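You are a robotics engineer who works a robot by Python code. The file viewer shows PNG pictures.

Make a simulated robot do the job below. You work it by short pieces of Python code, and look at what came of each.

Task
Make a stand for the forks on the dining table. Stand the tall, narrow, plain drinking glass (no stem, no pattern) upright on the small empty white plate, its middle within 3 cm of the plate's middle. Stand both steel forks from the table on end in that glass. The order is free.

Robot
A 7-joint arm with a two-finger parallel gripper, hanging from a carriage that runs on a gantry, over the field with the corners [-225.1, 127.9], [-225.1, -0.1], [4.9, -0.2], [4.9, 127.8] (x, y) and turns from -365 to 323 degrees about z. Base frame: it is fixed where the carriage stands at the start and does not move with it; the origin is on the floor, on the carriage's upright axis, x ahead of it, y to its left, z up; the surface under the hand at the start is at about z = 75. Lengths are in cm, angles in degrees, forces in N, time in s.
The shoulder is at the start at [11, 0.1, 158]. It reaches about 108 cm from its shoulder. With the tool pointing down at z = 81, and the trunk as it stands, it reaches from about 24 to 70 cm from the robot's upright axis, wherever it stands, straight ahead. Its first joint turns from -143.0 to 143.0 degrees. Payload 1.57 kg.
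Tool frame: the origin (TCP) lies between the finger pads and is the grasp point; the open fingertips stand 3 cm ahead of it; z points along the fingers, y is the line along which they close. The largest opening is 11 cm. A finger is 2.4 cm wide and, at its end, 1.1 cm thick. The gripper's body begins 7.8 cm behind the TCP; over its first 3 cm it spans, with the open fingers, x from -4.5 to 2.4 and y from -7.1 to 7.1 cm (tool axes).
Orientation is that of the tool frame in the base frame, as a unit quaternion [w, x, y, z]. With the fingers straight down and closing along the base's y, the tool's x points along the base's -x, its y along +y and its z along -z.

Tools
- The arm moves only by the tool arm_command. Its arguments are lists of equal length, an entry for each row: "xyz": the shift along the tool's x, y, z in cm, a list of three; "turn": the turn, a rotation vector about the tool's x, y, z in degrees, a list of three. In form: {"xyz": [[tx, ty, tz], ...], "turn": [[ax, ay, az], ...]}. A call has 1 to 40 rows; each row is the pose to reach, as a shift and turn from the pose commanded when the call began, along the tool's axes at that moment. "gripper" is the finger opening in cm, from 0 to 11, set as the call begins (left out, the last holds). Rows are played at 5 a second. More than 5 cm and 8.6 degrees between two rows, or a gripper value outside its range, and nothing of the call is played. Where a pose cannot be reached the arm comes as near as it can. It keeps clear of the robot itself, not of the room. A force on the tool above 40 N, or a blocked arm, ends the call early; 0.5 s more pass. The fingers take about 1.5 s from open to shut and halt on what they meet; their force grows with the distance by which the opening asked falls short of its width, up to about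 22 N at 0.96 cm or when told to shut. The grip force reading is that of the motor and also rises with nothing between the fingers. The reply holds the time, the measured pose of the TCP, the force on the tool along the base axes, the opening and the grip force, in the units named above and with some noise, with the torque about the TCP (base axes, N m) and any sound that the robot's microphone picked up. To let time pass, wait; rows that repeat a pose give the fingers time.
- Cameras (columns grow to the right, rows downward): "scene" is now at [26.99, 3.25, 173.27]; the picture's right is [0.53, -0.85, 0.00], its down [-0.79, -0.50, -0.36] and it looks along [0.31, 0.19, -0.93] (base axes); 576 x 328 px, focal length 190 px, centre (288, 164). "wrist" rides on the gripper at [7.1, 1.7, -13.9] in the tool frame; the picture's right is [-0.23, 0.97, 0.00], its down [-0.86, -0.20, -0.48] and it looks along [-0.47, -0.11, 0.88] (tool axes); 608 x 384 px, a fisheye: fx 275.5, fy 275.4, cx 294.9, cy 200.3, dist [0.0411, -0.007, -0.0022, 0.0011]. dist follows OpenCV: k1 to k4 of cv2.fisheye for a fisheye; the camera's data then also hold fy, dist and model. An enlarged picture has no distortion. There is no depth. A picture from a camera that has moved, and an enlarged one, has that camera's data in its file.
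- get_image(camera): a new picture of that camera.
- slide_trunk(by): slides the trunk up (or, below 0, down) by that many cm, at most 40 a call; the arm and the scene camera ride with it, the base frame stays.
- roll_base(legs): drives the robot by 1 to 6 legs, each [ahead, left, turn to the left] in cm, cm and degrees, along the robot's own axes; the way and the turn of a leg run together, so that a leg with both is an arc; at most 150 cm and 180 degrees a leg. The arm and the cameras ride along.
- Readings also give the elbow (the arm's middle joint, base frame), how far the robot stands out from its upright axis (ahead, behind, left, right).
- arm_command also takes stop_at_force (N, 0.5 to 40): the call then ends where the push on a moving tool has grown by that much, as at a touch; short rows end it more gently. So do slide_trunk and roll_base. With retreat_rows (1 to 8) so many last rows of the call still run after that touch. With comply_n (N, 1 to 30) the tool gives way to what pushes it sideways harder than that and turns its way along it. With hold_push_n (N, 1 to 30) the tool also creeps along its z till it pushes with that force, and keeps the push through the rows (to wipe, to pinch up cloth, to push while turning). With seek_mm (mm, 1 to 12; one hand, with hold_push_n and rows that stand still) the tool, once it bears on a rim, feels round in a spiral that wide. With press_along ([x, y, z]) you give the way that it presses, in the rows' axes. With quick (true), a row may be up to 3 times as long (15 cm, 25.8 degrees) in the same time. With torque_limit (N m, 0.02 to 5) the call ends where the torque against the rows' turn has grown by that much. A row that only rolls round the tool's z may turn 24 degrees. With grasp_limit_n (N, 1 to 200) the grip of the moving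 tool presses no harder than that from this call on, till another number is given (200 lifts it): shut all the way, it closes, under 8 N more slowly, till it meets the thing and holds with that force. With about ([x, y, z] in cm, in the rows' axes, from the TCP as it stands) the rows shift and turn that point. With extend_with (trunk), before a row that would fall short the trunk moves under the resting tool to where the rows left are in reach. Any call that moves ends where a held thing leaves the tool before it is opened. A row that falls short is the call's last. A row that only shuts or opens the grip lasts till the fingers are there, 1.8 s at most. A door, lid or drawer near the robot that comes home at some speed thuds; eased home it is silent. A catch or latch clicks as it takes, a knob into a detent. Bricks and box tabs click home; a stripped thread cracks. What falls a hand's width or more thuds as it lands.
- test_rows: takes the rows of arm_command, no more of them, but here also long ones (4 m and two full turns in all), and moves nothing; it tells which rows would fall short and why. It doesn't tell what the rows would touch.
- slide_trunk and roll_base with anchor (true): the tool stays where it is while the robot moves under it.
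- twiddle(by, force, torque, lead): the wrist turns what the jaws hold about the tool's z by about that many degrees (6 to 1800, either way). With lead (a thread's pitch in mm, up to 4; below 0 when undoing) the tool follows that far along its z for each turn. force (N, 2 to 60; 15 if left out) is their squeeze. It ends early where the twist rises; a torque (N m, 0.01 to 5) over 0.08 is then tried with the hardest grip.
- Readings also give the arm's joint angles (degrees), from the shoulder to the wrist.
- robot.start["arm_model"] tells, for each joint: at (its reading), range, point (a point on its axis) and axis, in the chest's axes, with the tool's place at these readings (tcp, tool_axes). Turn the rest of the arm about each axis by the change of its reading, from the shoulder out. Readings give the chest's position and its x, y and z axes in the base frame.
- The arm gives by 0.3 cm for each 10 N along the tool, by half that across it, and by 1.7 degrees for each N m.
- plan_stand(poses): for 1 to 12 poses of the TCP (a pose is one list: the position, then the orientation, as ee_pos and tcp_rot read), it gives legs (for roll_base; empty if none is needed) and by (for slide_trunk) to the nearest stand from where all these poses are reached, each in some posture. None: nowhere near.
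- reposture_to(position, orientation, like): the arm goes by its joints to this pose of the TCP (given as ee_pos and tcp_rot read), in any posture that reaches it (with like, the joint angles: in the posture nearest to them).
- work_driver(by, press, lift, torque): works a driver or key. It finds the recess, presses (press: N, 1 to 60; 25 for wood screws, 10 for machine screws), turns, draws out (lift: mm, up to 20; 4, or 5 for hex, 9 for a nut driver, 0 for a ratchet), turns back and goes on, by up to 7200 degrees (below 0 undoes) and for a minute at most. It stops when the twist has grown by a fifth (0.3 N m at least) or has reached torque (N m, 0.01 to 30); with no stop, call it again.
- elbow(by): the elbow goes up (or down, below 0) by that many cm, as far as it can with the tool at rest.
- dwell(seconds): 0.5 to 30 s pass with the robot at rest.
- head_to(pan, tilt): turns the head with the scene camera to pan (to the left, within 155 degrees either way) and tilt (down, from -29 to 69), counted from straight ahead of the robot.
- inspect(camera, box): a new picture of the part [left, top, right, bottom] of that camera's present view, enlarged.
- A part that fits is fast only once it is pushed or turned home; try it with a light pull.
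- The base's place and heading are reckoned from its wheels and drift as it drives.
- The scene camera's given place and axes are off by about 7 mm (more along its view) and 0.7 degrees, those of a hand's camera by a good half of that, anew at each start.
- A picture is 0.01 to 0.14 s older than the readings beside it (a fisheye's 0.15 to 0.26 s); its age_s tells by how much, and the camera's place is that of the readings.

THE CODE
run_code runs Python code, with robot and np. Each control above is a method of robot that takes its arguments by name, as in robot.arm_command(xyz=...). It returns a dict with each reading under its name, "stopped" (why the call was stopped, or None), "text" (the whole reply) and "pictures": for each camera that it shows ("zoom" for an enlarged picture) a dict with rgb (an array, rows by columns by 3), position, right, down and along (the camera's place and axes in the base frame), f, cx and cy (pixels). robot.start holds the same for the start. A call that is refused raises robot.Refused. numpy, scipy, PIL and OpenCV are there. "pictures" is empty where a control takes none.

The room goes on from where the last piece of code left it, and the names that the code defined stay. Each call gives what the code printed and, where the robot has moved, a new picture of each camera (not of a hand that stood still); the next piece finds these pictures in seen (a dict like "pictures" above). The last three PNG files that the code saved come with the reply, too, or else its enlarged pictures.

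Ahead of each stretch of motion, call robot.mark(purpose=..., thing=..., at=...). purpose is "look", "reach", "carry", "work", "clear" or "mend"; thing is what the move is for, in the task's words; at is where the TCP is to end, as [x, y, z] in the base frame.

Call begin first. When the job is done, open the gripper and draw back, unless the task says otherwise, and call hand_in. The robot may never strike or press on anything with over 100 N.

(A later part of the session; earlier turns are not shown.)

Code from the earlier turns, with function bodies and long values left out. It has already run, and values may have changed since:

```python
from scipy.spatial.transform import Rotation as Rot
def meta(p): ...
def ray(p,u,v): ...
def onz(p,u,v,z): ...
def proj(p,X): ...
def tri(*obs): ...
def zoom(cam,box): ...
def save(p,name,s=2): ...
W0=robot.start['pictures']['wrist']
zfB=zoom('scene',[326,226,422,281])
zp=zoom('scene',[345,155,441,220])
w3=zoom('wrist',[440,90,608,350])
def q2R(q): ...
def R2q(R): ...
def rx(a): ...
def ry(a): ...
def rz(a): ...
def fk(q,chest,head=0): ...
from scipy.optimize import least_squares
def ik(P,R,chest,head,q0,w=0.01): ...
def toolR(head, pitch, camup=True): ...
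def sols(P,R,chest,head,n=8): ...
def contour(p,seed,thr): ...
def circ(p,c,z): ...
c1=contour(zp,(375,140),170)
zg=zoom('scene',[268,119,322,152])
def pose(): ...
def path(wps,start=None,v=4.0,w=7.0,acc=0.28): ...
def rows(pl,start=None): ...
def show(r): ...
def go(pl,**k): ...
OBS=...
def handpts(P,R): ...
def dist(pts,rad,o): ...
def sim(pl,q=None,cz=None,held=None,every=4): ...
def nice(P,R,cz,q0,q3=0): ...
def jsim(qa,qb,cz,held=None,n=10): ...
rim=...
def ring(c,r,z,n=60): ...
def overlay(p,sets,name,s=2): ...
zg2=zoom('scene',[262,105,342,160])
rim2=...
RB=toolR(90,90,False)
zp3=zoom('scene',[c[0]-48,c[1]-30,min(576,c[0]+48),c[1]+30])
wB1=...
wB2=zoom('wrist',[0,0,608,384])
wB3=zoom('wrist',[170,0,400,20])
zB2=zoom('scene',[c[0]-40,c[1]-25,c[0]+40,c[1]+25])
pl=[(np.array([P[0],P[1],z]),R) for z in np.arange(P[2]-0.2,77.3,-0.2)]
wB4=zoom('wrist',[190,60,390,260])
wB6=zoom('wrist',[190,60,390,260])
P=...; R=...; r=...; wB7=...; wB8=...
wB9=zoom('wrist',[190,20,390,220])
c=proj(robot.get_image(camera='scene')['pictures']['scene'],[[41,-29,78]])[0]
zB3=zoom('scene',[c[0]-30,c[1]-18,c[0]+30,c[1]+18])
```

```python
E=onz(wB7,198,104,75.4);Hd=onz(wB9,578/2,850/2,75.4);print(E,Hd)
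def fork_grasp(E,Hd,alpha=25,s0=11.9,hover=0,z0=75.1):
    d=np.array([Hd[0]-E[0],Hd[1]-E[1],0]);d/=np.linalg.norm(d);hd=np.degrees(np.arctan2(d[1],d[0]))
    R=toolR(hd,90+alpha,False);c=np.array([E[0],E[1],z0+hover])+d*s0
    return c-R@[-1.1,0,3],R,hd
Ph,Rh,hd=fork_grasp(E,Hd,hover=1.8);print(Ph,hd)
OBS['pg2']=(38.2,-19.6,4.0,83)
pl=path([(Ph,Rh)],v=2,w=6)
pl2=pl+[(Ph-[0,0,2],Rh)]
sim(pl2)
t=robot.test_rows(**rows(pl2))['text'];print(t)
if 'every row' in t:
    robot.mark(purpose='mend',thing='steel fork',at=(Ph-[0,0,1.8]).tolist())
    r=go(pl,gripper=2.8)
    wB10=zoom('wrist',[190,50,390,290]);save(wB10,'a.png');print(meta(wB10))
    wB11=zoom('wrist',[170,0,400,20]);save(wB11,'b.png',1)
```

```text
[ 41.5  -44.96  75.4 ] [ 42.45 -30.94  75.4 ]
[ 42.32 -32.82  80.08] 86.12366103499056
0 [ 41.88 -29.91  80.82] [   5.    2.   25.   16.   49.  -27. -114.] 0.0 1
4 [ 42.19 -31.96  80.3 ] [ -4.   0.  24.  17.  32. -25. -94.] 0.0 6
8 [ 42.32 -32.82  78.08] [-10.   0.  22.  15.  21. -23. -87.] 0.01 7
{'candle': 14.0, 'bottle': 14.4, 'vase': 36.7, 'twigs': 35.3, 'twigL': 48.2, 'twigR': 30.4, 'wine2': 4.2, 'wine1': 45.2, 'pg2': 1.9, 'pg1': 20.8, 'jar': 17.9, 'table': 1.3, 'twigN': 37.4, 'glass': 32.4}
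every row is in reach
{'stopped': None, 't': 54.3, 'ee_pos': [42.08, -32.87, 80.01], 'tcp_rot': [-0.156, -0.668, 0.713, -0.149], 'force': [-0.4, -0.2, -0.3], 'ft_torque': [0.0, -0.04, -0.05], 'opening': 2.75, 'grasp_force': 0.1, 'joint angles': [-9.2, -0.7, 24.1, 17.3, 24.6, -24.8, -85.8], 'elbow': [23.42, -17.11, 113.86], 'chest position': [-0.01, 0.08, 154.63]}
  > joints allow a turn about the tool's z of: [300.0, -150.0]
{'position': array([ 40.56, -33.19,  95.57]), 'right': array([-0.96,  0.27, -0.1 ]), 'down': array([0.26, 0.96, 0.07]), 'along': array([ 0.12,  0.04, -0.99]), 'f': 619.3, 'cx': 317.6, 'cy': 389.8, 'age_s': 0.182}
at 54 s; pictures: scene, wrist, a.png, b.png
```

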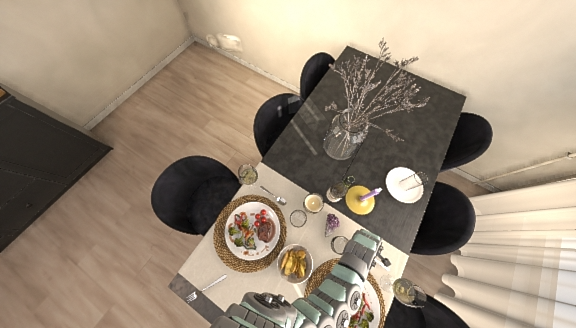

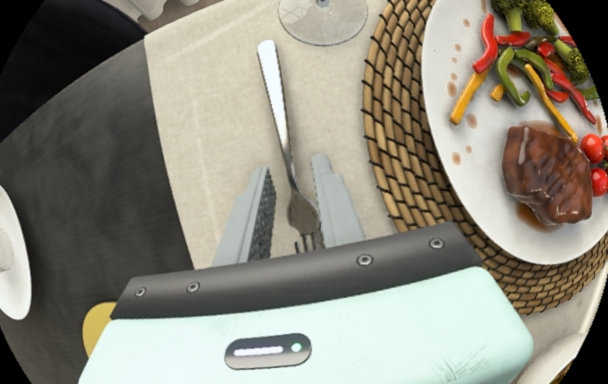

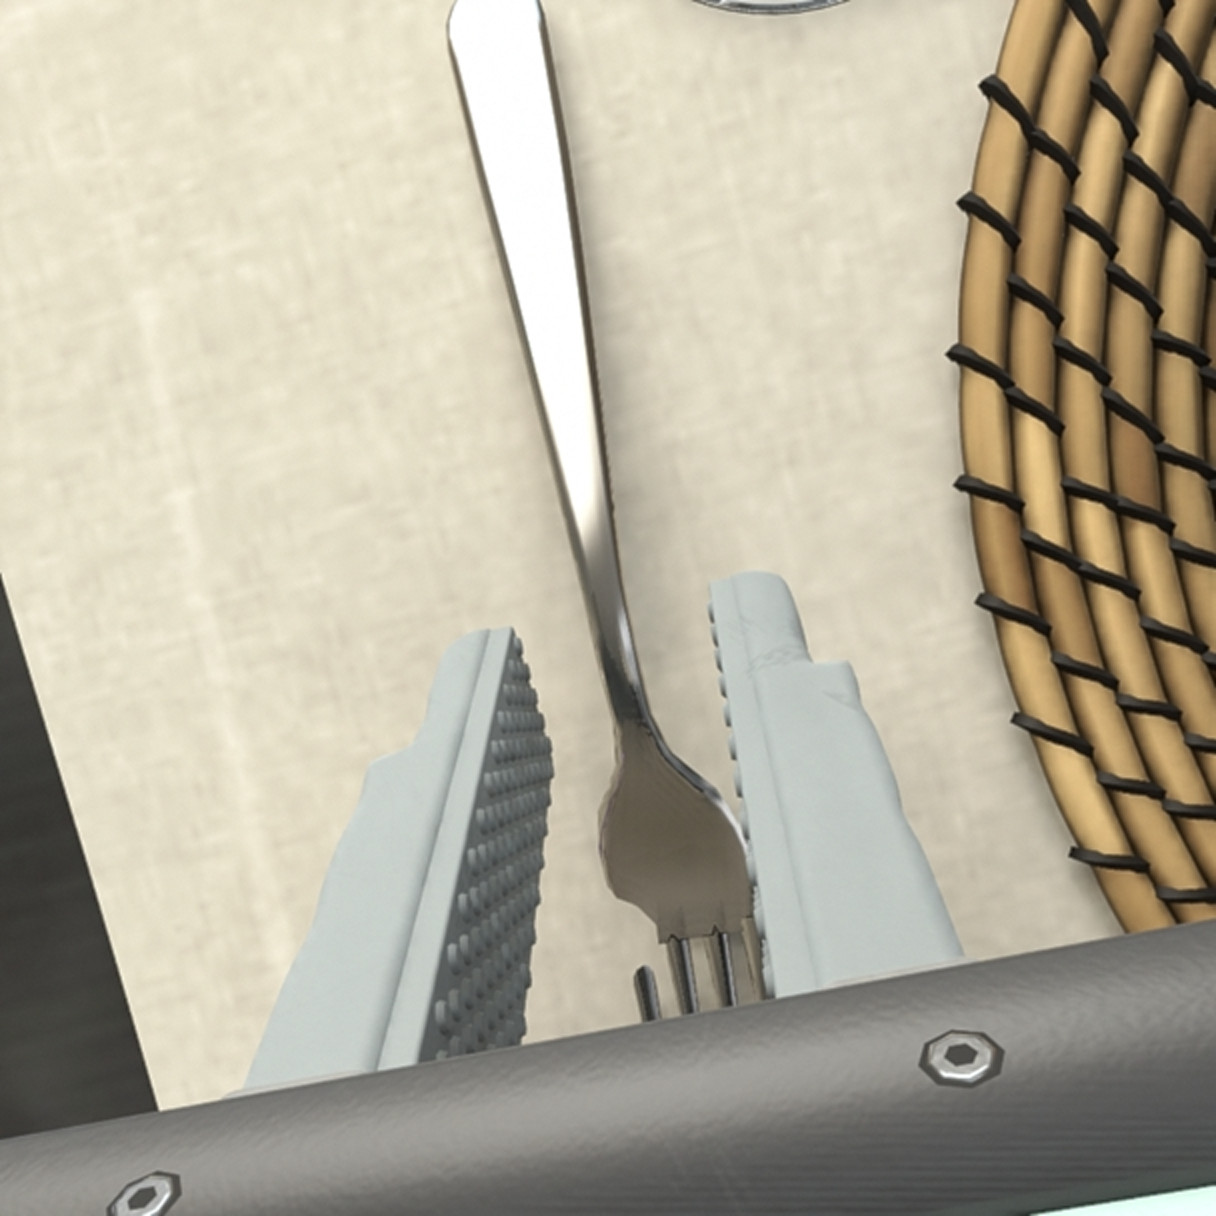

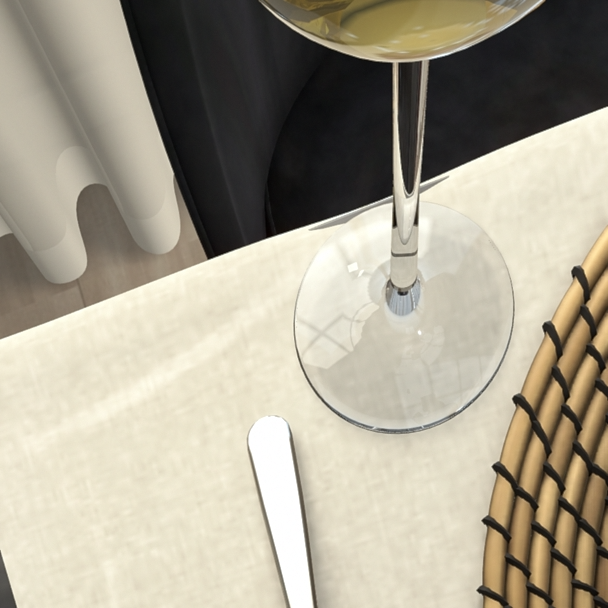

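```python
E=onz(wB11,271,415,75.4);N=onz(wB10,622/2,670/2,76.15);print(E,N,np.linalg.norm((N-E)[:2]))
print('neck tri',tri((wB10,645/2,755/2),(wB9,547/2,755/2)))
def w2t(p,X):
    # world -> tool, by way of the camera's own place
    Rc=np.stack([p['right'],p['down'],p['along']],1);return (np.atleast_2d(X)-p['position'])@Rc@RCT.T+CT
RCT=np.diag([-1,1,-1.])@np.stack([W0['right'],W0['down'],W0['along']],1);CT=np.array([7.05,1.8,-13.87])
def campose(p):
    Rc=np.stack([p['right'],p['down'],p['along']],1);R=Rot.from_matrix(Rc@RCT.T).as_matrix();return p['position']-R@CT,R
print(campose(wB10),w2t(wB10,[E+[0,0,1.8],N+[0,0,1.8]]))
for uv in [(513,627),(711,583)]:
    o,d=ray(wB10,uv[0]/2,uv[1]/2);a=w2t(wB10,[o,o+d]);o=a[0];d=a[1]-o;print('tip',o+d*(3-o[2])/d[2])
dy=w2t(wB10,[N+[0,0,1.8]])[0,1]
if abs(dy)<0.6:
    P,R=pose()
    zs=np.r_[0.5,0.95,np.arange(1.2,2.5,0.2)]
    pl=[(P-[0,0,z]+R[:,1]*dy*min(1,z),R) for z in zs]
    r=go(pl,stop_at_force=3)
    r=show(robot.arm_command(xyz=[[0,0,-0.03]],turn=[[0,0,0]],gripper=0))
    wB12=zoom('wrist',[190,20,390,260]);save(wB12,'a.png')
    wB13=zoom('wrist',[170,0,400,100]);save(wB13,'b.png',1)
```

```text
[ 41.57 -45.21  75.4 ] [ 42.56 -34.06  76.15] 11.187849452553685
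neck tri (array([ 42.42, -32.69,  76.82]), [0.07, 0.07])
(array([ 42.46, -32.81,  80.03]), array([[-0.06, -1.  , -0.02],
       [-0.9 ,  0.06, -0.42],
       [ 0.42, -0.  , -0.91]])) [[10.06  0.11  7.83]
 [ 0.25 -0.17  2.41]]
tip [ 0.95 -1.43  3.  ]
tip [0.95 1.5  3.  ]
{'stopped': "stopped in row 7: the force on the tool changed by as much as was asked; the commanded pose now lies on the row's line, as far along as the tool got", 't': 56.3, 'ee_pos': [42.51, -32.66, 78.45], 'tcp_rot': [-0.156, -0.669, 0.712, -0.149], 'force': [-0.9, 0.1, 0.8], 'ft_torque': [0.01, -0.03, 0.01], 'opening': 2.75, 'grasp_force': 0.1, 'joint angles': [-11.4, 0.0, 23.0, 15.6, 23.0, -23.5, -86.7], 'elbow': [24.43, -16.56, 113.27], 'chest position': [-0.01, 0.08, 154.62]}
  > joints allow a turn about the tool's z of: [290.0, -150.0]
  > stopped in row 7: the force on the tool changed by as much as was asked; the commanded pose now lies on the row's line, as far along as the tool got
{'stopped': None, 't': 57.4, 'ee_pos': [42.52, -32.82, 78.47], 'tcp_rot': [-0.157, -0.666, 0.714, -0.149], 'force': [-0.1, 0.1, 1.1], 'ft_torque': [-0.02, 0.0, 0.03], 'opening': 1.46, 'grasp_force': 22.2, 'joint angles': [-11.2, -0.1, 23.0, 15.7, 23.0, -23.6, -86.4], 'elbow': [24.51, -16.77, 113.35], 'chest position': [-0.01, 0.07, 154.63]}
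  > joints allow a turn about the tool's z of: [290.0, -150.0]
at 58 s; pictures: scene, wrist, a.png, b.png
```

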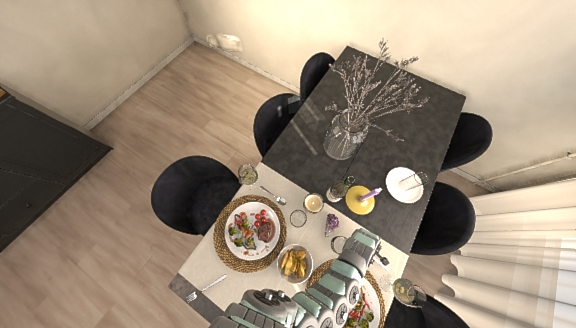

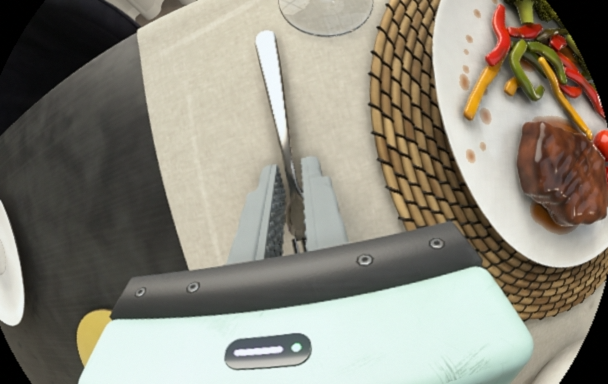

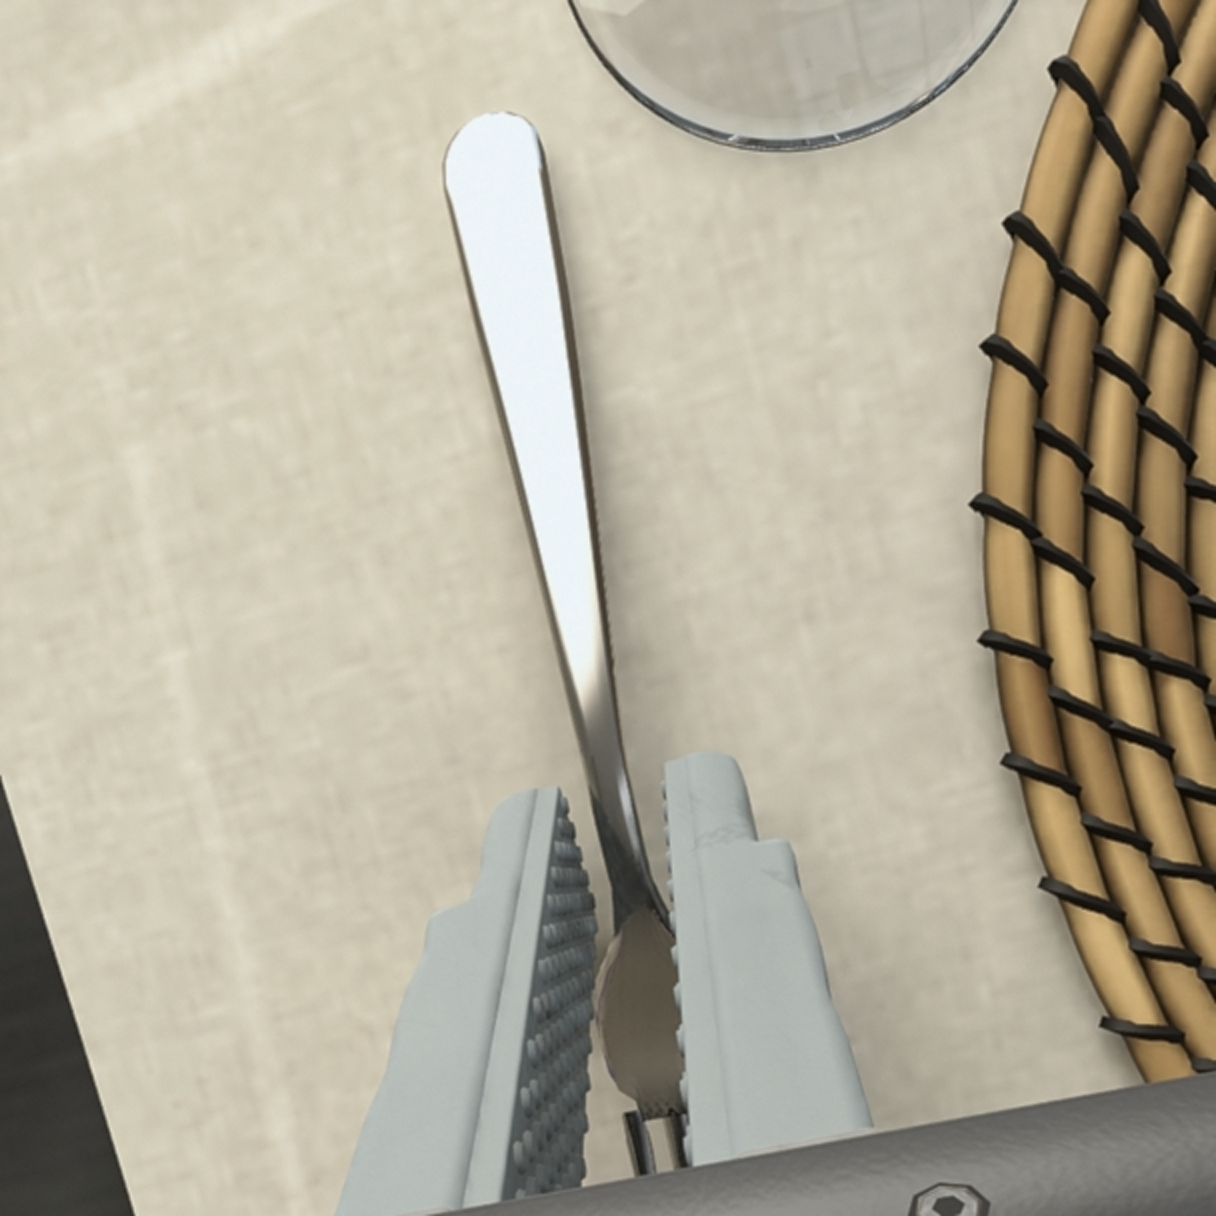

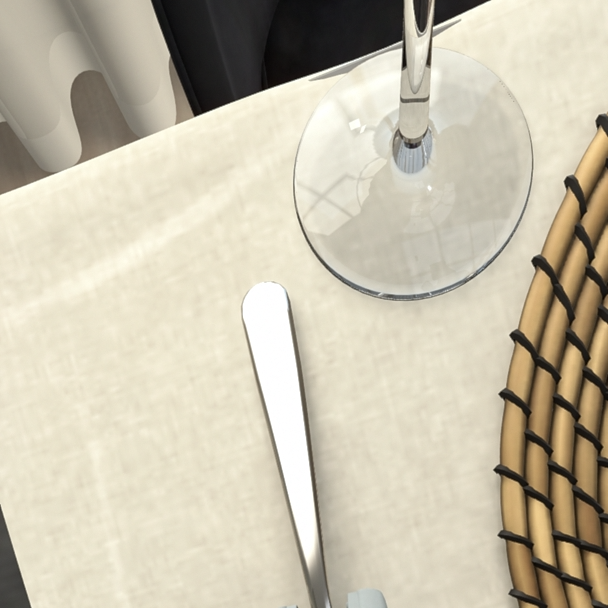

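```python
print('cloth corner',onz(wB2,341/2,228/2,75.1),onz(wB8,253/2,162/2,75.1),onz(w3,508/2,413/2,75.1))
P,R=pose();d=np.array([N[0]-E[0],N[1]-E[1],0]);d/=np.linalg.norm(d)
pl=[(P+[0,0,0.03],R),(P+[0,0,0.05],R),(P-d*0.4+[0,0,0.05],R),(P-d*0.85+[0,0,0.05],R),(P-d*1.05+[0,0,0.03],R)]
r=go(pl,gripper=2.2)
r=show(robot.arm_command(xyz=[[0,0,0]],turn=[[0,0,0]],gripper=0))
wB14=zoom('wrist',[190,20,390,260]);save(wB14,'a.png')
```

```text
cloth corner [ 52.45 -51.08  75.1 ] [ 52.28 -50.79  75.1 ] [ 52.54 -51.    75.1 ]
{'stopped': None, 't': 59.3, 'ee_pos': [42.39, -33.77, 78.4], 'tcp_rot': [-0.157, -0.666, 0.714, -0.15], 'force': [0.1, -0.9, 0.3], 'ft_torque': [-0.04, 0.03, -0.06], 'opening': 2.24, 'grasp_force': 0.0, 'joint angles': [-11.1, 0.2, 23.3, 15.1, 23.7, -23.1, -87.9], 'elbow': [24.41, -16.87, 113.2], 'chest position': [-0.01, 0.08, 154.62]}
  > joints allow a turn about the tool's z of: [300.0, -90.0]
{'stopped': None, 't': 60.3, 'ee_pos': [42.34, -33.79, 78.59], 'tcp_rot': [-0.157, -0.666, 0.714, -0.15], 'force': [-0.8, 0.2, 0.1], 'ft_torque': [0.05, 0.0, 0.03], 'opening': 0.93, 'grasp_force': 22.8, 'joint angles': [-11.0, 0.1, 23.3, 15.2, 23.7, -23.2, -87.8], 'elbow': [24.41, -16.87, 113.2], 'chest position': [-0.01, 0.08, 154.63]}
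  > mean force: [0.01, -0.27, -0.22]
  > joints allow a turn about the tool's z of: [300.0, -90.0]
at 60 s; pictures: scene, wrist, a.png
```

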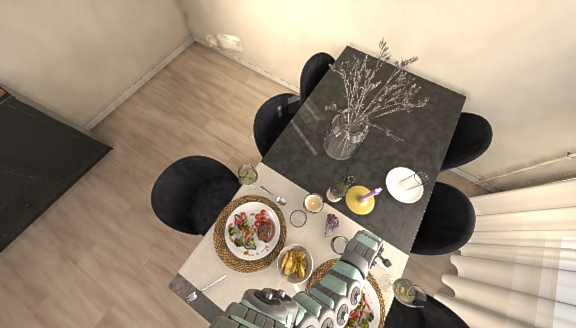

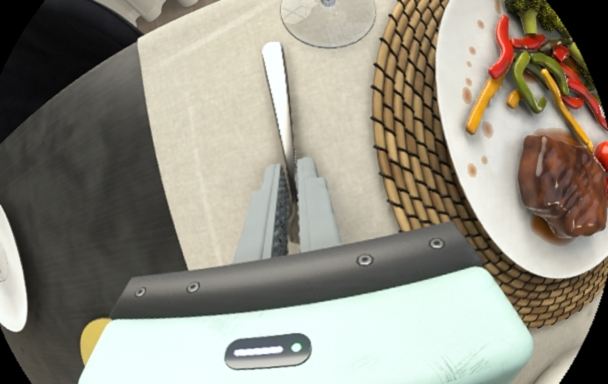

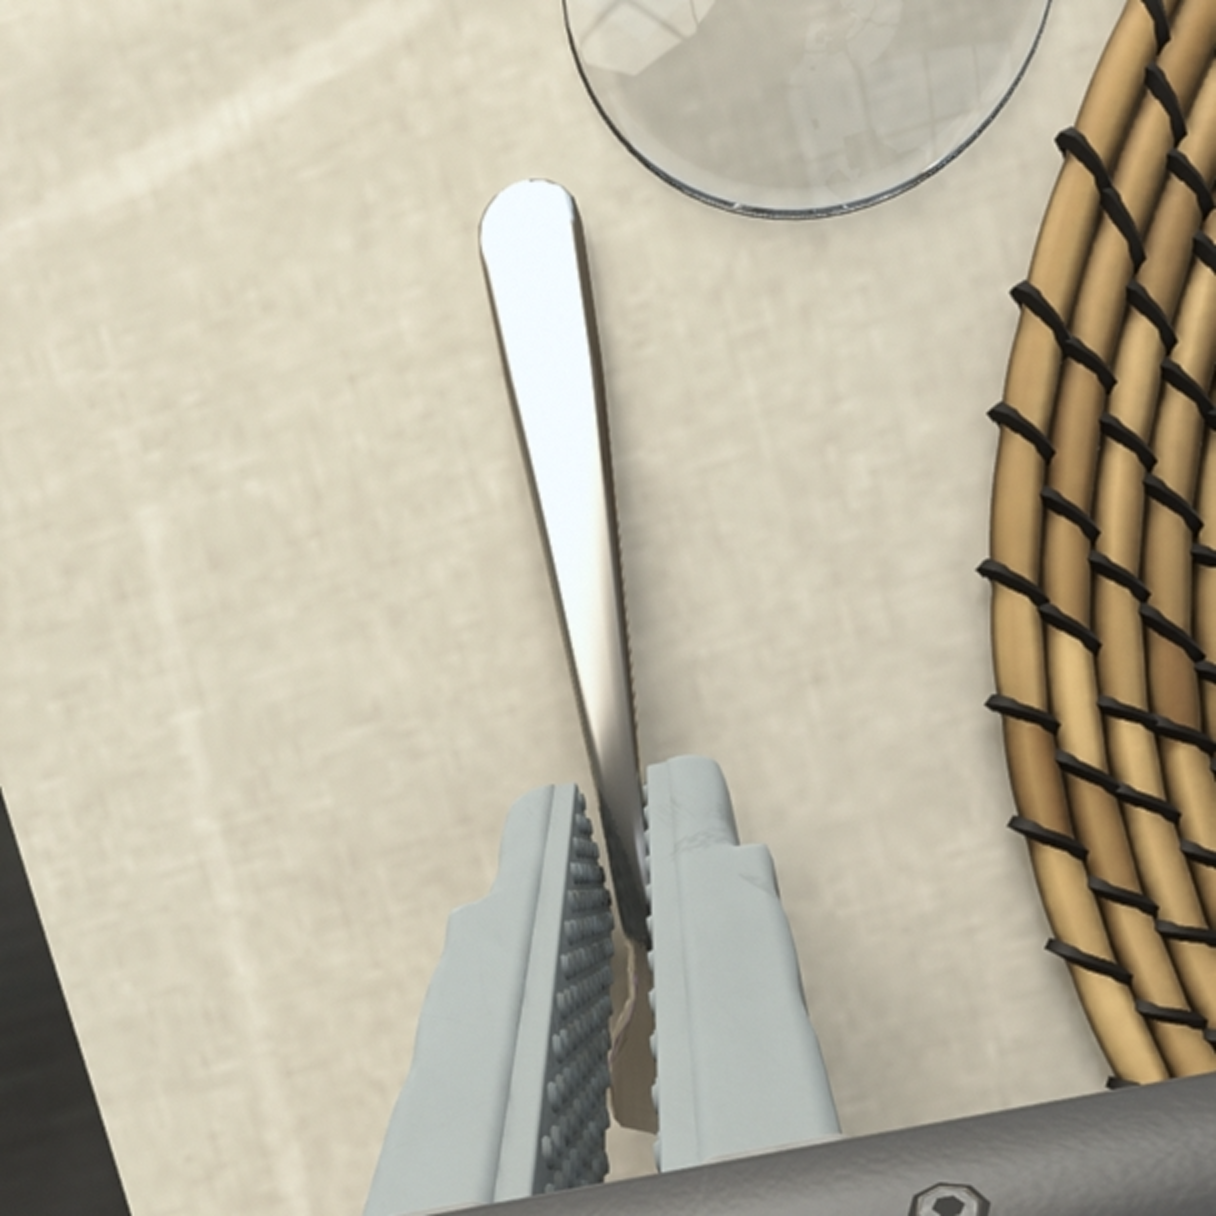

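```python
EtB=w2t(wB14,onz(wB14,532/2,178/2,75.4))[0];print('handle end in tool',EtB)
P,R=pose();RgB=R
robot.mark(purpose='carry',thing='steel fork',at=[83,-36.3,92])
r=go(path([(P+[0.2,0,2],R),(P+[1.2,0,5],R)],v=0.5,acc=0.5),stop_at_force=4)
wB15=zoom('wrist',[190,20,390,260]);save(wB15,'a.png')
wB16=zoom('wrist',[0,0,608,384]);save(wB16,'b.png',1)
c=proj(robot.get_image(camera='scene')['pictures']['scene'],[[43,-36,80]])[0]
zB4=zoom('scene',[c[0]-48,c[1]-30,c[0]+48,c[1]+30]);save(zB4,'c.png')
```

```text
handle end in tool [8.91 0.62 7.61]
{'stopped': None, 't': 63.3, 'ee_pos': [43.71, -33.79, 83.56], 'tcp_rot': [-0.157, -0.666, 0.714, -0.15], 'force': [-0.7, 0.2, -1.1], 'ft_torque': [0.02, 0.01, 0.01], 'opening': 0.26, 'grasp_force': 22.2, 'joint angles': [-6.4, -0.2, 26.0, 18.7, 27.7, -26.6, -87.4], 'elbow': [24.24, -18.29, 115.89], 'chest position': [-0.01, 0.08, 154.63]}
  > joints allow a turn about the tool's z of: [300.0, -100.0]
at 63 s; pictures: scene, wrist, a.png, b.png, c.png
```

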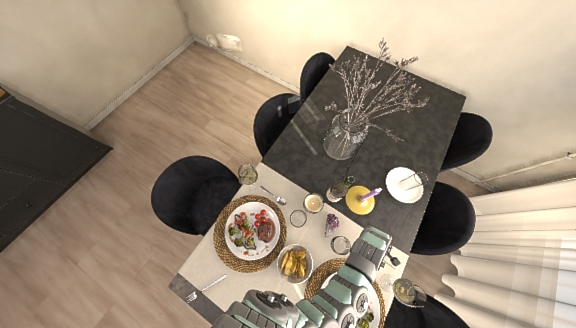

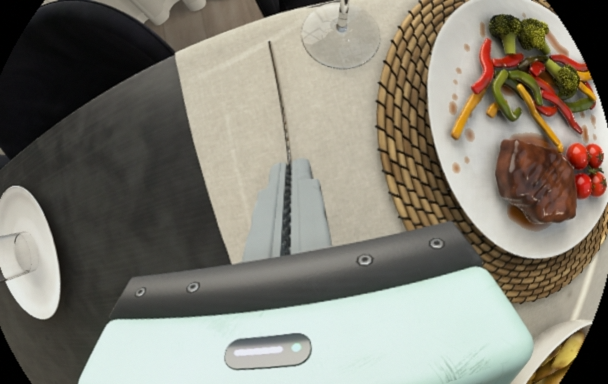

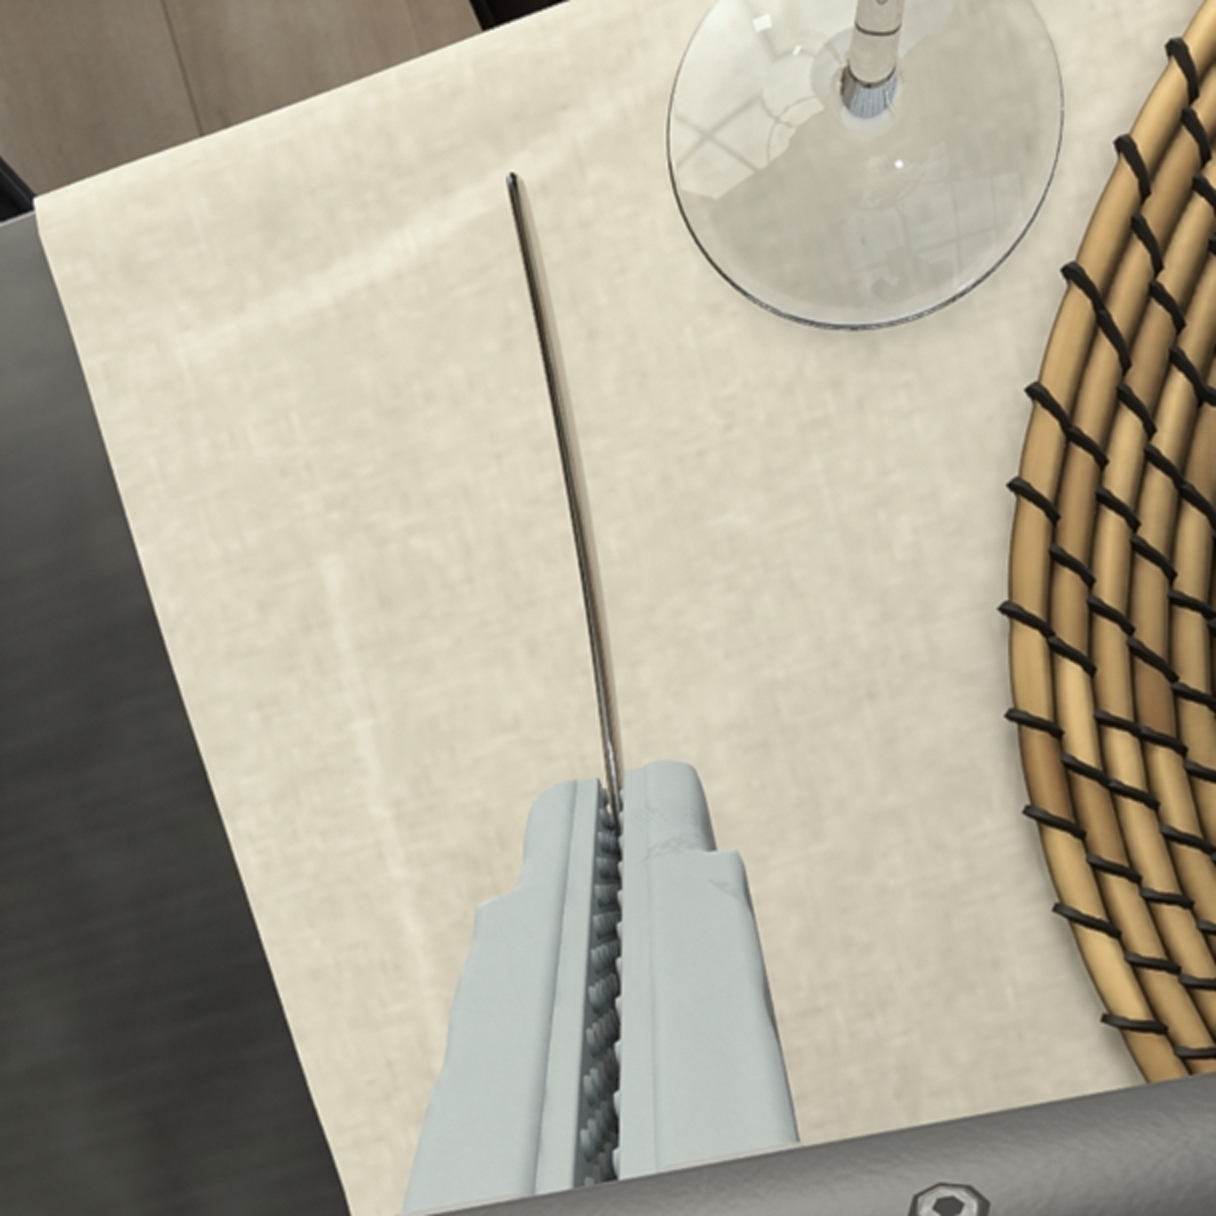

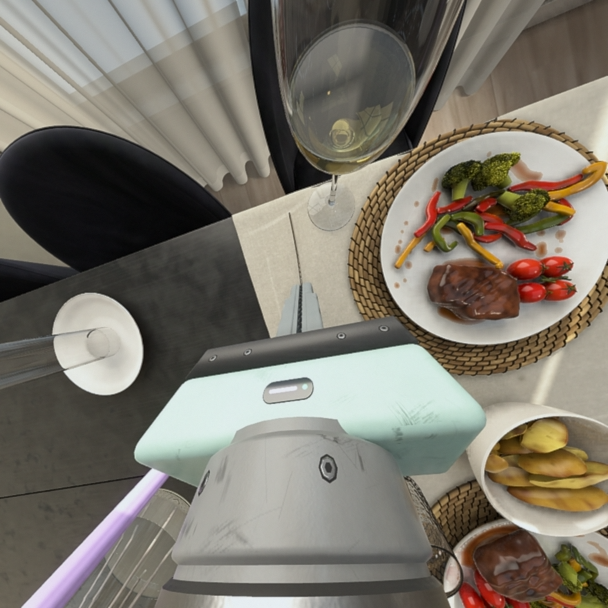

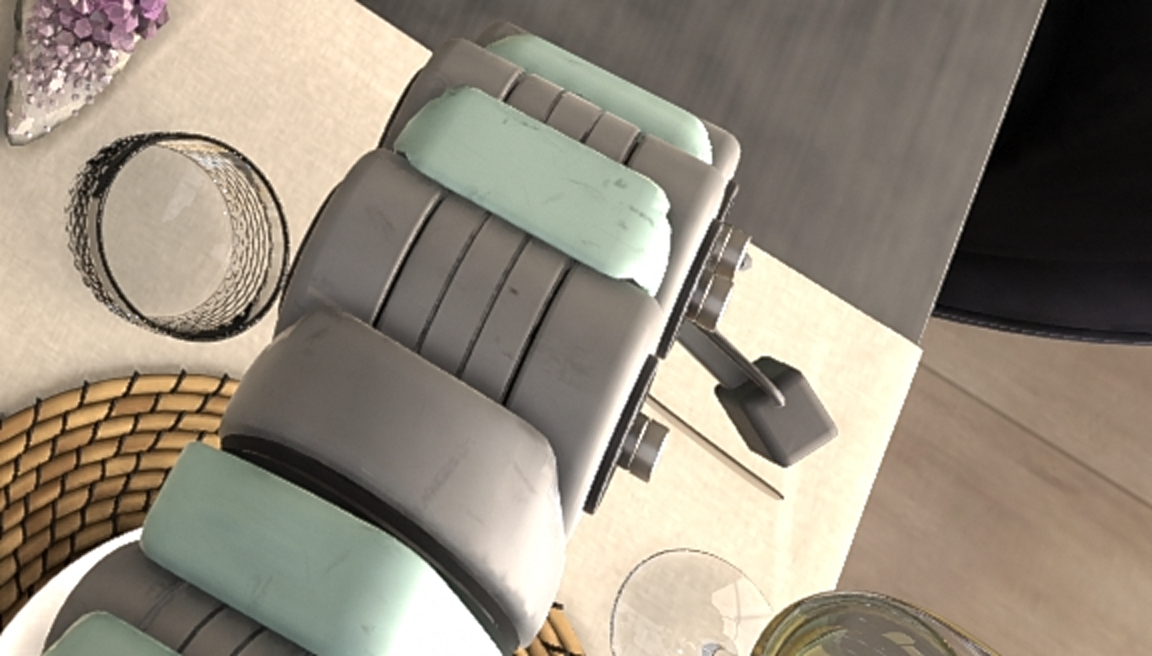

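```python
rim3=np.array([(623,280),(635,247),(660,232),(690,228),(730,240),(760,272),(773,312),(762,348),(735,366),(700,366),(660,345),(633,313)])/2
def cen(p,c,z):
    s=circ(p,c,z);return proj(p,[[s[0],s[1],z]])[0]
cal=[(zfB,(371/2,251/2),(41.75,-26.3,75.9)),(zfB,(828/2,545/2),(41.57,-45.35,75.4)),(zfB,(1062/2,366/2),(52.5,-51.0,75.1)),
 (zp,cen(zp,c1,77),(85.05,-36.5,77)),(zg,cen(zg,rim,89.9),(72.1,26.7,89.9)),(zg2,cen(zg2,rim2,89.9),(78.35,26.33,89.9)),(zp3,cen(zp3,rim3,90.6),(84.87,-36.5,90.6)),(zB2,(477/2,296/2),(41.75,-26.3,75.9))]
def fix(p,x):
    Rc=np.stack([p['right'],p['down'],p['along']],1);R2=Rc@Rot.from_rotvec(np.radians(x[3:])).as_matrix()
    q=dict(p);q['position']=p['position']+Rc@x[:3];q['right'],q['down'],q['along']=R2.T;return q
def f(x): return np.r_[np.concatenate([(onz(fix(p,x),*uv,X[2])-X)[:2]/0.15 for p,uv,X in cal]),x[:3]/[.5,.5,.9],x[3:]/0.5]
s=least_squares(f,np.zeros(6));XS=s.x;print(XS,s.fun[:-6]*0.15)
X,e=tri((fix(zB4,XS),783/2,497/2),(wB15,513/2,173/2));print(X,e,w2t(wB15,X))
X2,e=tri((fix(zB4,XS),650/2,398/2),(wB15,585/2,560/2));print(X2,e,w2t(wB15,X2))
o,d=ray(fix(zB4,XS),650/2,398/2);a=w2t(wB15,[o,o+d]);print(a[0],a[1]-a[0])
print(circ(fix(zp3,XS),rim3,90.6))
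```

```text
[-0.15 -0.06  0.55  0.16  0.27 -0.46] [-0.08  0.04  0.13 -0.04  0.   -0.05 -0.02  0.2   0.   -0.    0.09  0.02
 -0.11 -0.15 -0.01 -0.03]
[ 42.76 -45.51  80.04] [0.07, 0.07] [[9.13 0.29 8.06]]
[ 43.26 -39.39  80.24] [0.01, 0.01] [[3.67 0.2  5.27]]
[   7.46   18.63 -100.87] [-0.04 -0.17  0.98]
[ 84.75 -36.66   3.22   0.05]
at 63 s; pictures: none, as the robot has not moved
```

```python
Et=np.array([9.1,0.3,8.0]);Nt=np.array([0.3,0,2.5]);u=(Et-Nt)/np.linalg.norm(Et-Nt)
forkpts=np.array([Et-u*s for s in np.linspace(0,19,8)])
GL=np.array([84.82,-36.55]);OBS['glass']=(GL[0],GL[1],3.3,90.7)
Ri=toolR(-8,40,False);hv=rz(-8)@[1,0,0]
Pi=np.r_[GL,90.4]+hv*0.65-Ri@Nt;print('insert TCP',Pi,'end',Pi+Ri@Et)
Pa=Pi+[0,0,17]
wps=[([48,-33.5,92],toolR(76,102,False)),([58,-35,103],toolR(42,76,False)),([72,-36.3,108.5],toolR(5,50,False)),(Pa,Ri)]
pl=path(wps,v=3.5,w=6.5);print(len(pl))
q=sim(pl,held=(forkpts,1.0))
print(robot.test_rows(**rows(pl))['text'])
pts=fk(q,[0,0,154.6-17])[2];print({k:round(float(dist(pts[:-1],5.5,o)),1) for k,o in OBS.items()})
```

```text
insert TCP [ 83.76 -36.4   92.24] end [ 84.08 -36.14  80.12]
23
0 [ 43.98 -33.76  84.15] [ -6.   0.  26.  19.  29. -27. -88.] 0.0 1
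4 [ 48.88 -33.52  93.28] [  3.   5.  29.  19.  46. -33. -90.] 0.0 5
8 [ 54.76 -34.47 100.47] [  9.  11.  28.  16.  52. -35. -82.] 0.0 4
12 [ 61.46 -35.45 105.05] [ 13.  14.  26.  14.  57. -33. -67.] 0.0 5
16 [ 69.57 -36.22 108.1 ] [ 13.  14.  24.  14.  62. -27. -48.] 0.0 5
20 [ 81.51 -36.4  109.19] [ 10.  17.  18.   9.  49. -18. -40.] 0.01 6
22 [ 83.76 -36.4  109.24] [ 11.  19.  15.   8.  46. -16. -40.] 0.0 2
{'candle': 9.0, 'bottle': 14.2, 'vase': 24.7, 'twigs': 16.1, 'twigL': 42.0, 'twigR': 11.2, 'wine2': 2.3, 'wine1': 47.5, 'pg2': 4.6, 'pg1': 24.3, 'jar': 21.2, 'table': 4.6, 'twigN': 30.1, 'glass': 5.4}
every row is in reach
{'candle': 8.9, 'bottle': 12.0, 'vase': 26.8, 'twigs': 21.8, 'twigL': 43.7, 'twigR': 14.5, 'wine2': 21.6, 'wine1': 38.0, 'pg2': 23.1, 'pg1': 22.4, 'jar': 23.2, 'table': 22.8, 'twigN': 31.6, 'glass': 11.3}
at 63 s; pictures: scene, wrist
```

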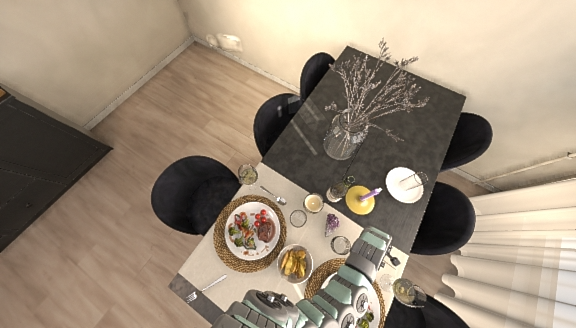

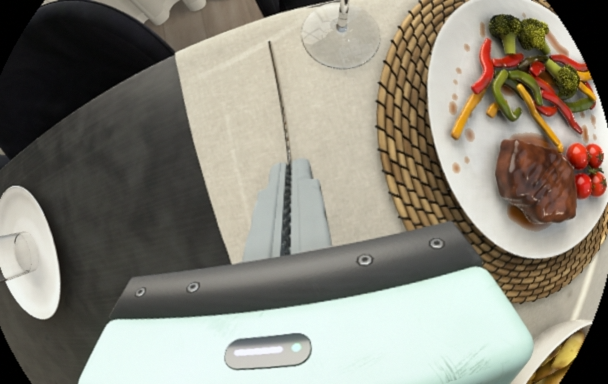

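```python
Pa=Pi+[0,0,15]
wps=[([49.5,-33.5,92],toolR(77,102,False)),([59,-35,103],toolR(42,76,False)),([73,-36.3,109],toolR(5,50,False)),(Pa,Ri)]
pl=path(wps,v=3.5,w=6.5)
t=robot.test_rows(**rows(pl))['text'];print(t)
if 'every row' in t:
    robot.mark(purpose='carry',thing='steel fork',at=Pi.tolist())
    r=go(pl)
    wI1=zoom('wrist',[150,0,400,130]);overlay(wI1,[ring(GL,3.25,90.6),ring(GL,2.6,76.9),[pose()[0]+pose()[1]@Et]],'a.png')
    c=proj(robot.get_image(camera='scene')['pictures']['scene'],[[84.6,-36.4,97]])[0]
    zI1=fix(zoom('scene',[c[0]-56,c[1]-32,min(576,c[0]+56),c[1]+32]),XS);overlay(zI1,[ring(GL,3.25,90.6),[pose()[0]+pose()[1]@Et]],'b.png')
```

```text
every row is in reach
{'stopped': None, 't': 68.4, 'ee_pos': [83.54, -36.34, 107.17], 'tcp_rot': [0.42, 0.063, 0.905, -0.03], 'force': [0.4, 0.5, -0.1], 'ft_torque': [0.01, 0.0, -0.01], 'opening': 0.26, 'grasp_force': 21.4, 'joint angles': [5.8, 20.0, 18.0, 4.3, 53.4, -14.5, -50.1], 'elbow': [45.83, -20.3, 129.03], 'chest position': [0.03, 0.13, 154.53]}
  > joints allow a turn about the tool's z of: [280.0, -130.0]
at 68 s; pictures: scene, wrist, a.png, b.png
```

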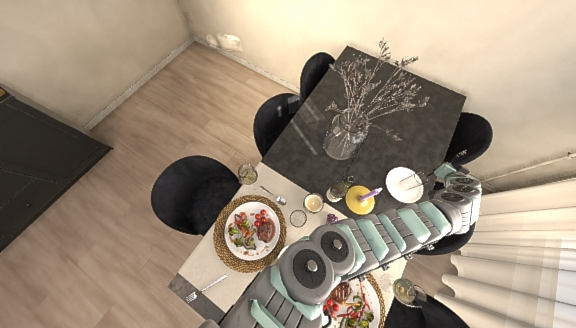

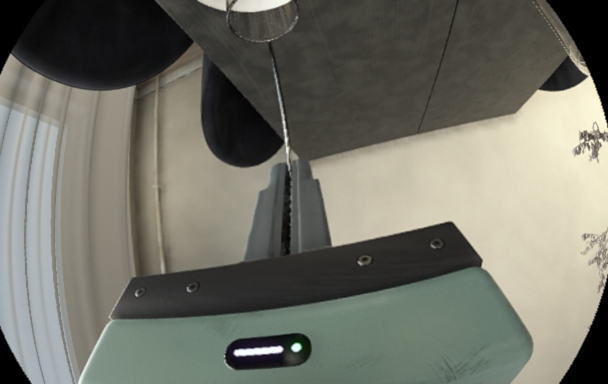

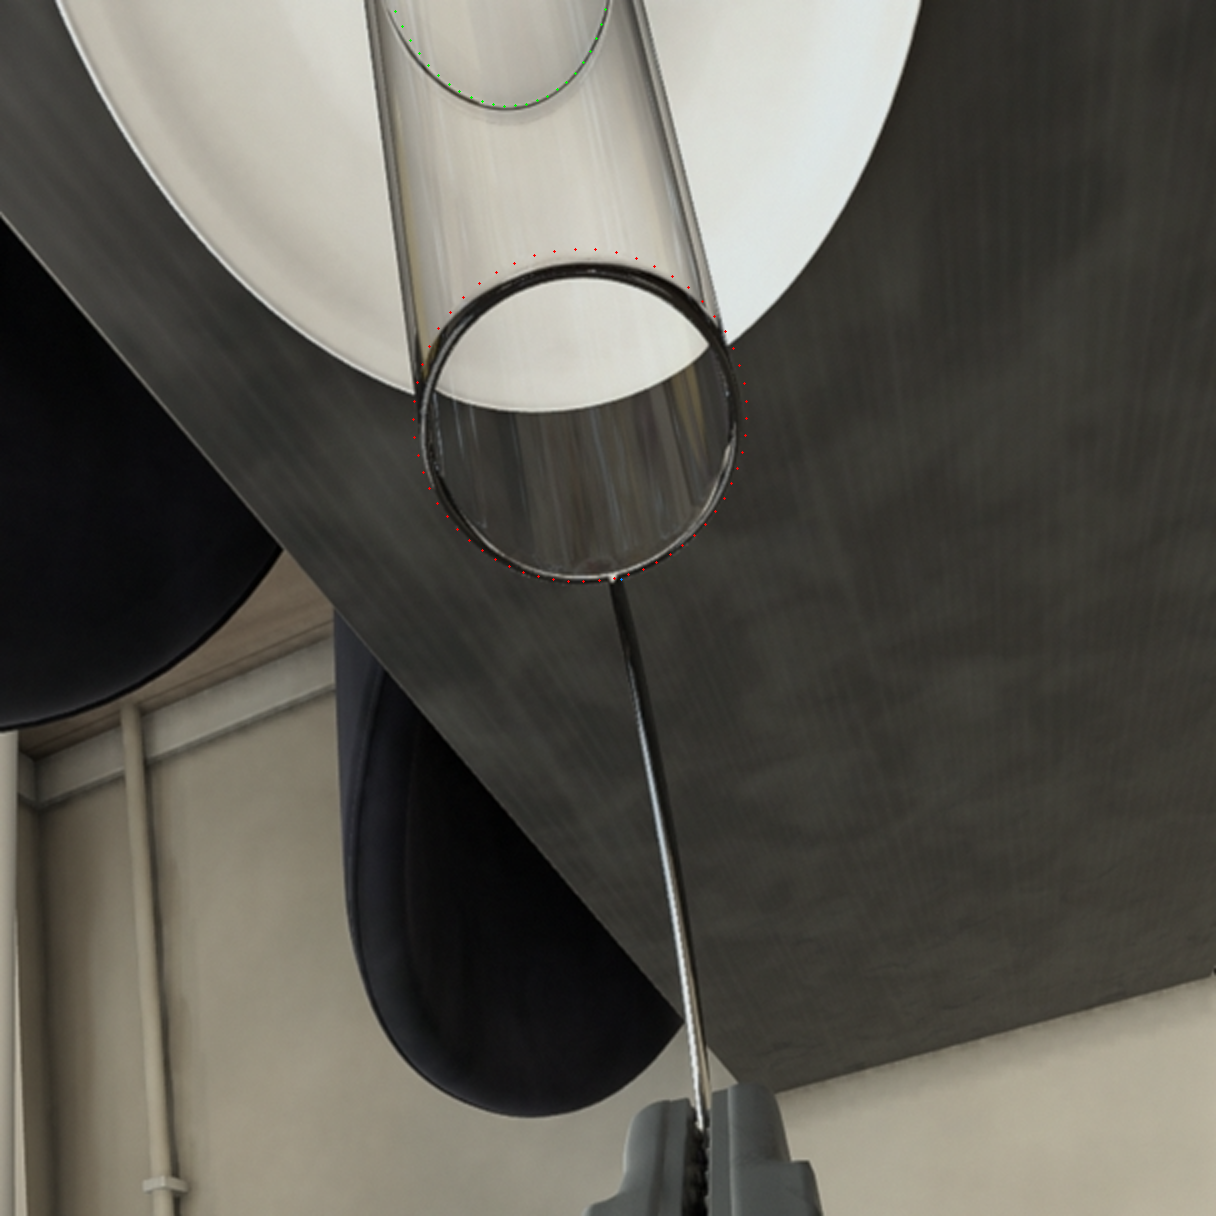

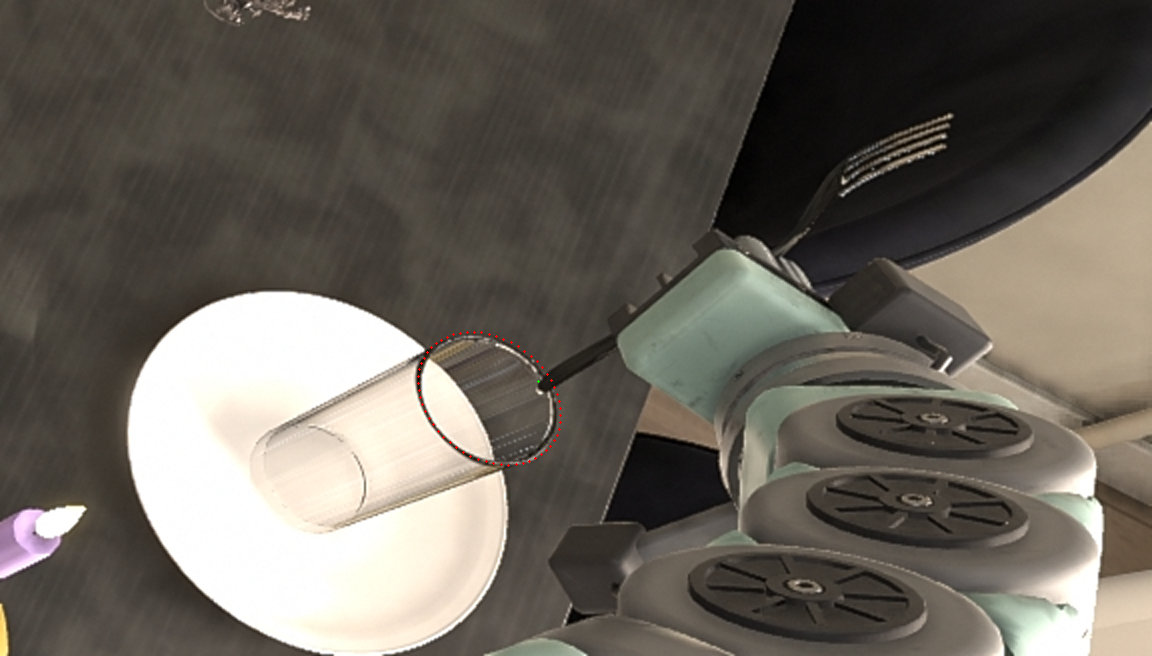

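```python
ri=np.array([(418,420),(435,345),(490,288),(585,262),(680,285),(728,345),(742,415),(722,500),(660,565),(575,584),(500,562),(440,500)])/2
rs=np.array([(417,385),(430,349),(470,335),(520,353),(548,385),(557,420),(542,455),(505,466),(460,450),(428,418)])/2
for z in (90.2,90.6): print(z,circ(wI1,ri,z),circ(zI1,rs,z))
X,e=tri((zI1,540/2,389/2),(wI1,613/2,577/2));print(X,e,campose(wI1)[0])
if np.linalg.norm(X[:2]-GL)<1.6:
    r=show(robot.slide_trunk(by=-14.8,stop_at_force=3))
    wI2=zoom('wrist',[160,0,420,260]);save(wI2,'a.png')
    c=proj(robot.get_image(camera='scene')['pictures']['scene'],[[84.6,-36.4,88]])[0]
    zI2=fix(zoom('scene',[c[0]-48,c[1]-28,min(576,c[0]+48),c[1]+28]),XS);overlay(zI2,[ring(GL,3.25,90.6),[pose()[0]+pose()[1]@Et]],'b.png')
```

```text
90.2 [ 85.26 -36.64   3.27   0.04] [ 84.92 -36.73   3.2    0.05]
90.6 [ 84.94 -36.56   3.21   0.04] [ 84.66 -36.54   3.18   0.05]
[ 82.99 -36.    95.78] [0.03, 0.03] [ 83.6  -36.49 106.95]
at 68 s; pictures: none, as the robot has not moved
```

```python
P,R=pose();Ri2=toolR(-8,38,False)
T=np.array([83.95,-36.75,105.0])
pl=path([(T,Ri2)],v=1.2);t=robot.test_rows(**rows(pl))['text'];print(t)
if 'every row' in t:
    r=go(pl)
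    zc=campose(robot.get_image(camera='wrist')['pictures']['wrist'])[0][2];zz=(zc+r['ee_pos'][2])/2;print(zz)
    r=show(robot.slide_trunk(by=float(92.2-zz),stop_at_force=3))
    wI2=zoom('wrist',[160,0,420,260]);save(wI2,'a.png')
    c=proj(robot.get_image(camera='scene')['pictures']['scene'],[[84.6,-36.4,88]])[0]
    zI2=fix(zoom('scene',[c[0]-48,c[1]-28,min(576,c[0]+48),c[1]+28]),XS);overlay(zI2,[ring(GL,3.25,90.6),[pose()[0]+pose()[1]@Et]],'b.png')
```

```text
every row is in reach
{'stopped': None, 't': 69.8, 'ee_pos': [84.08, -36.82, 104.87], 'tcp_rot': [0.437, 0.064, 0.897, -0.03], 'force': [1.1, 0.5, 0.0], 'ft_torque': [0.01, -0.02, 0.0], 'opening': 0.26, 'grasp_force': 22.5, 'joint angles': [13.7, 20.2, 12.9, 3.6, 54.4, -12.6, -55.6], 'elbow': [46.08, -21.62, 127.75], 'chest position': [0.04, 0.12, 154.53]}
  > joints allow a turn about the tool's z of: [280.0, -120.0]
104.83336055376256
{'stopped': None, 't': 78.2, 'ee_pos': [83.97, -36.75, 92.5], 'tcp_rot': [0.437, 0.064, 0.897, -0.03], 'force': [-0.2, 0.5, 0.1], 'ft_torque': [0.0, 0.01, 0.02], 'opening': 0.26, 'grasp_force': 22.4, 'joint angles': [14.6, 20.4, 12.3, 3.2, 54.6, -12.4, -56.7], 'elbow': [46.23, -21.94, 115.55], 'chest position': [0.02, 0.12, 142.2]}
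at 78 s; pictures: scene, wrist, a.png, b.png
```

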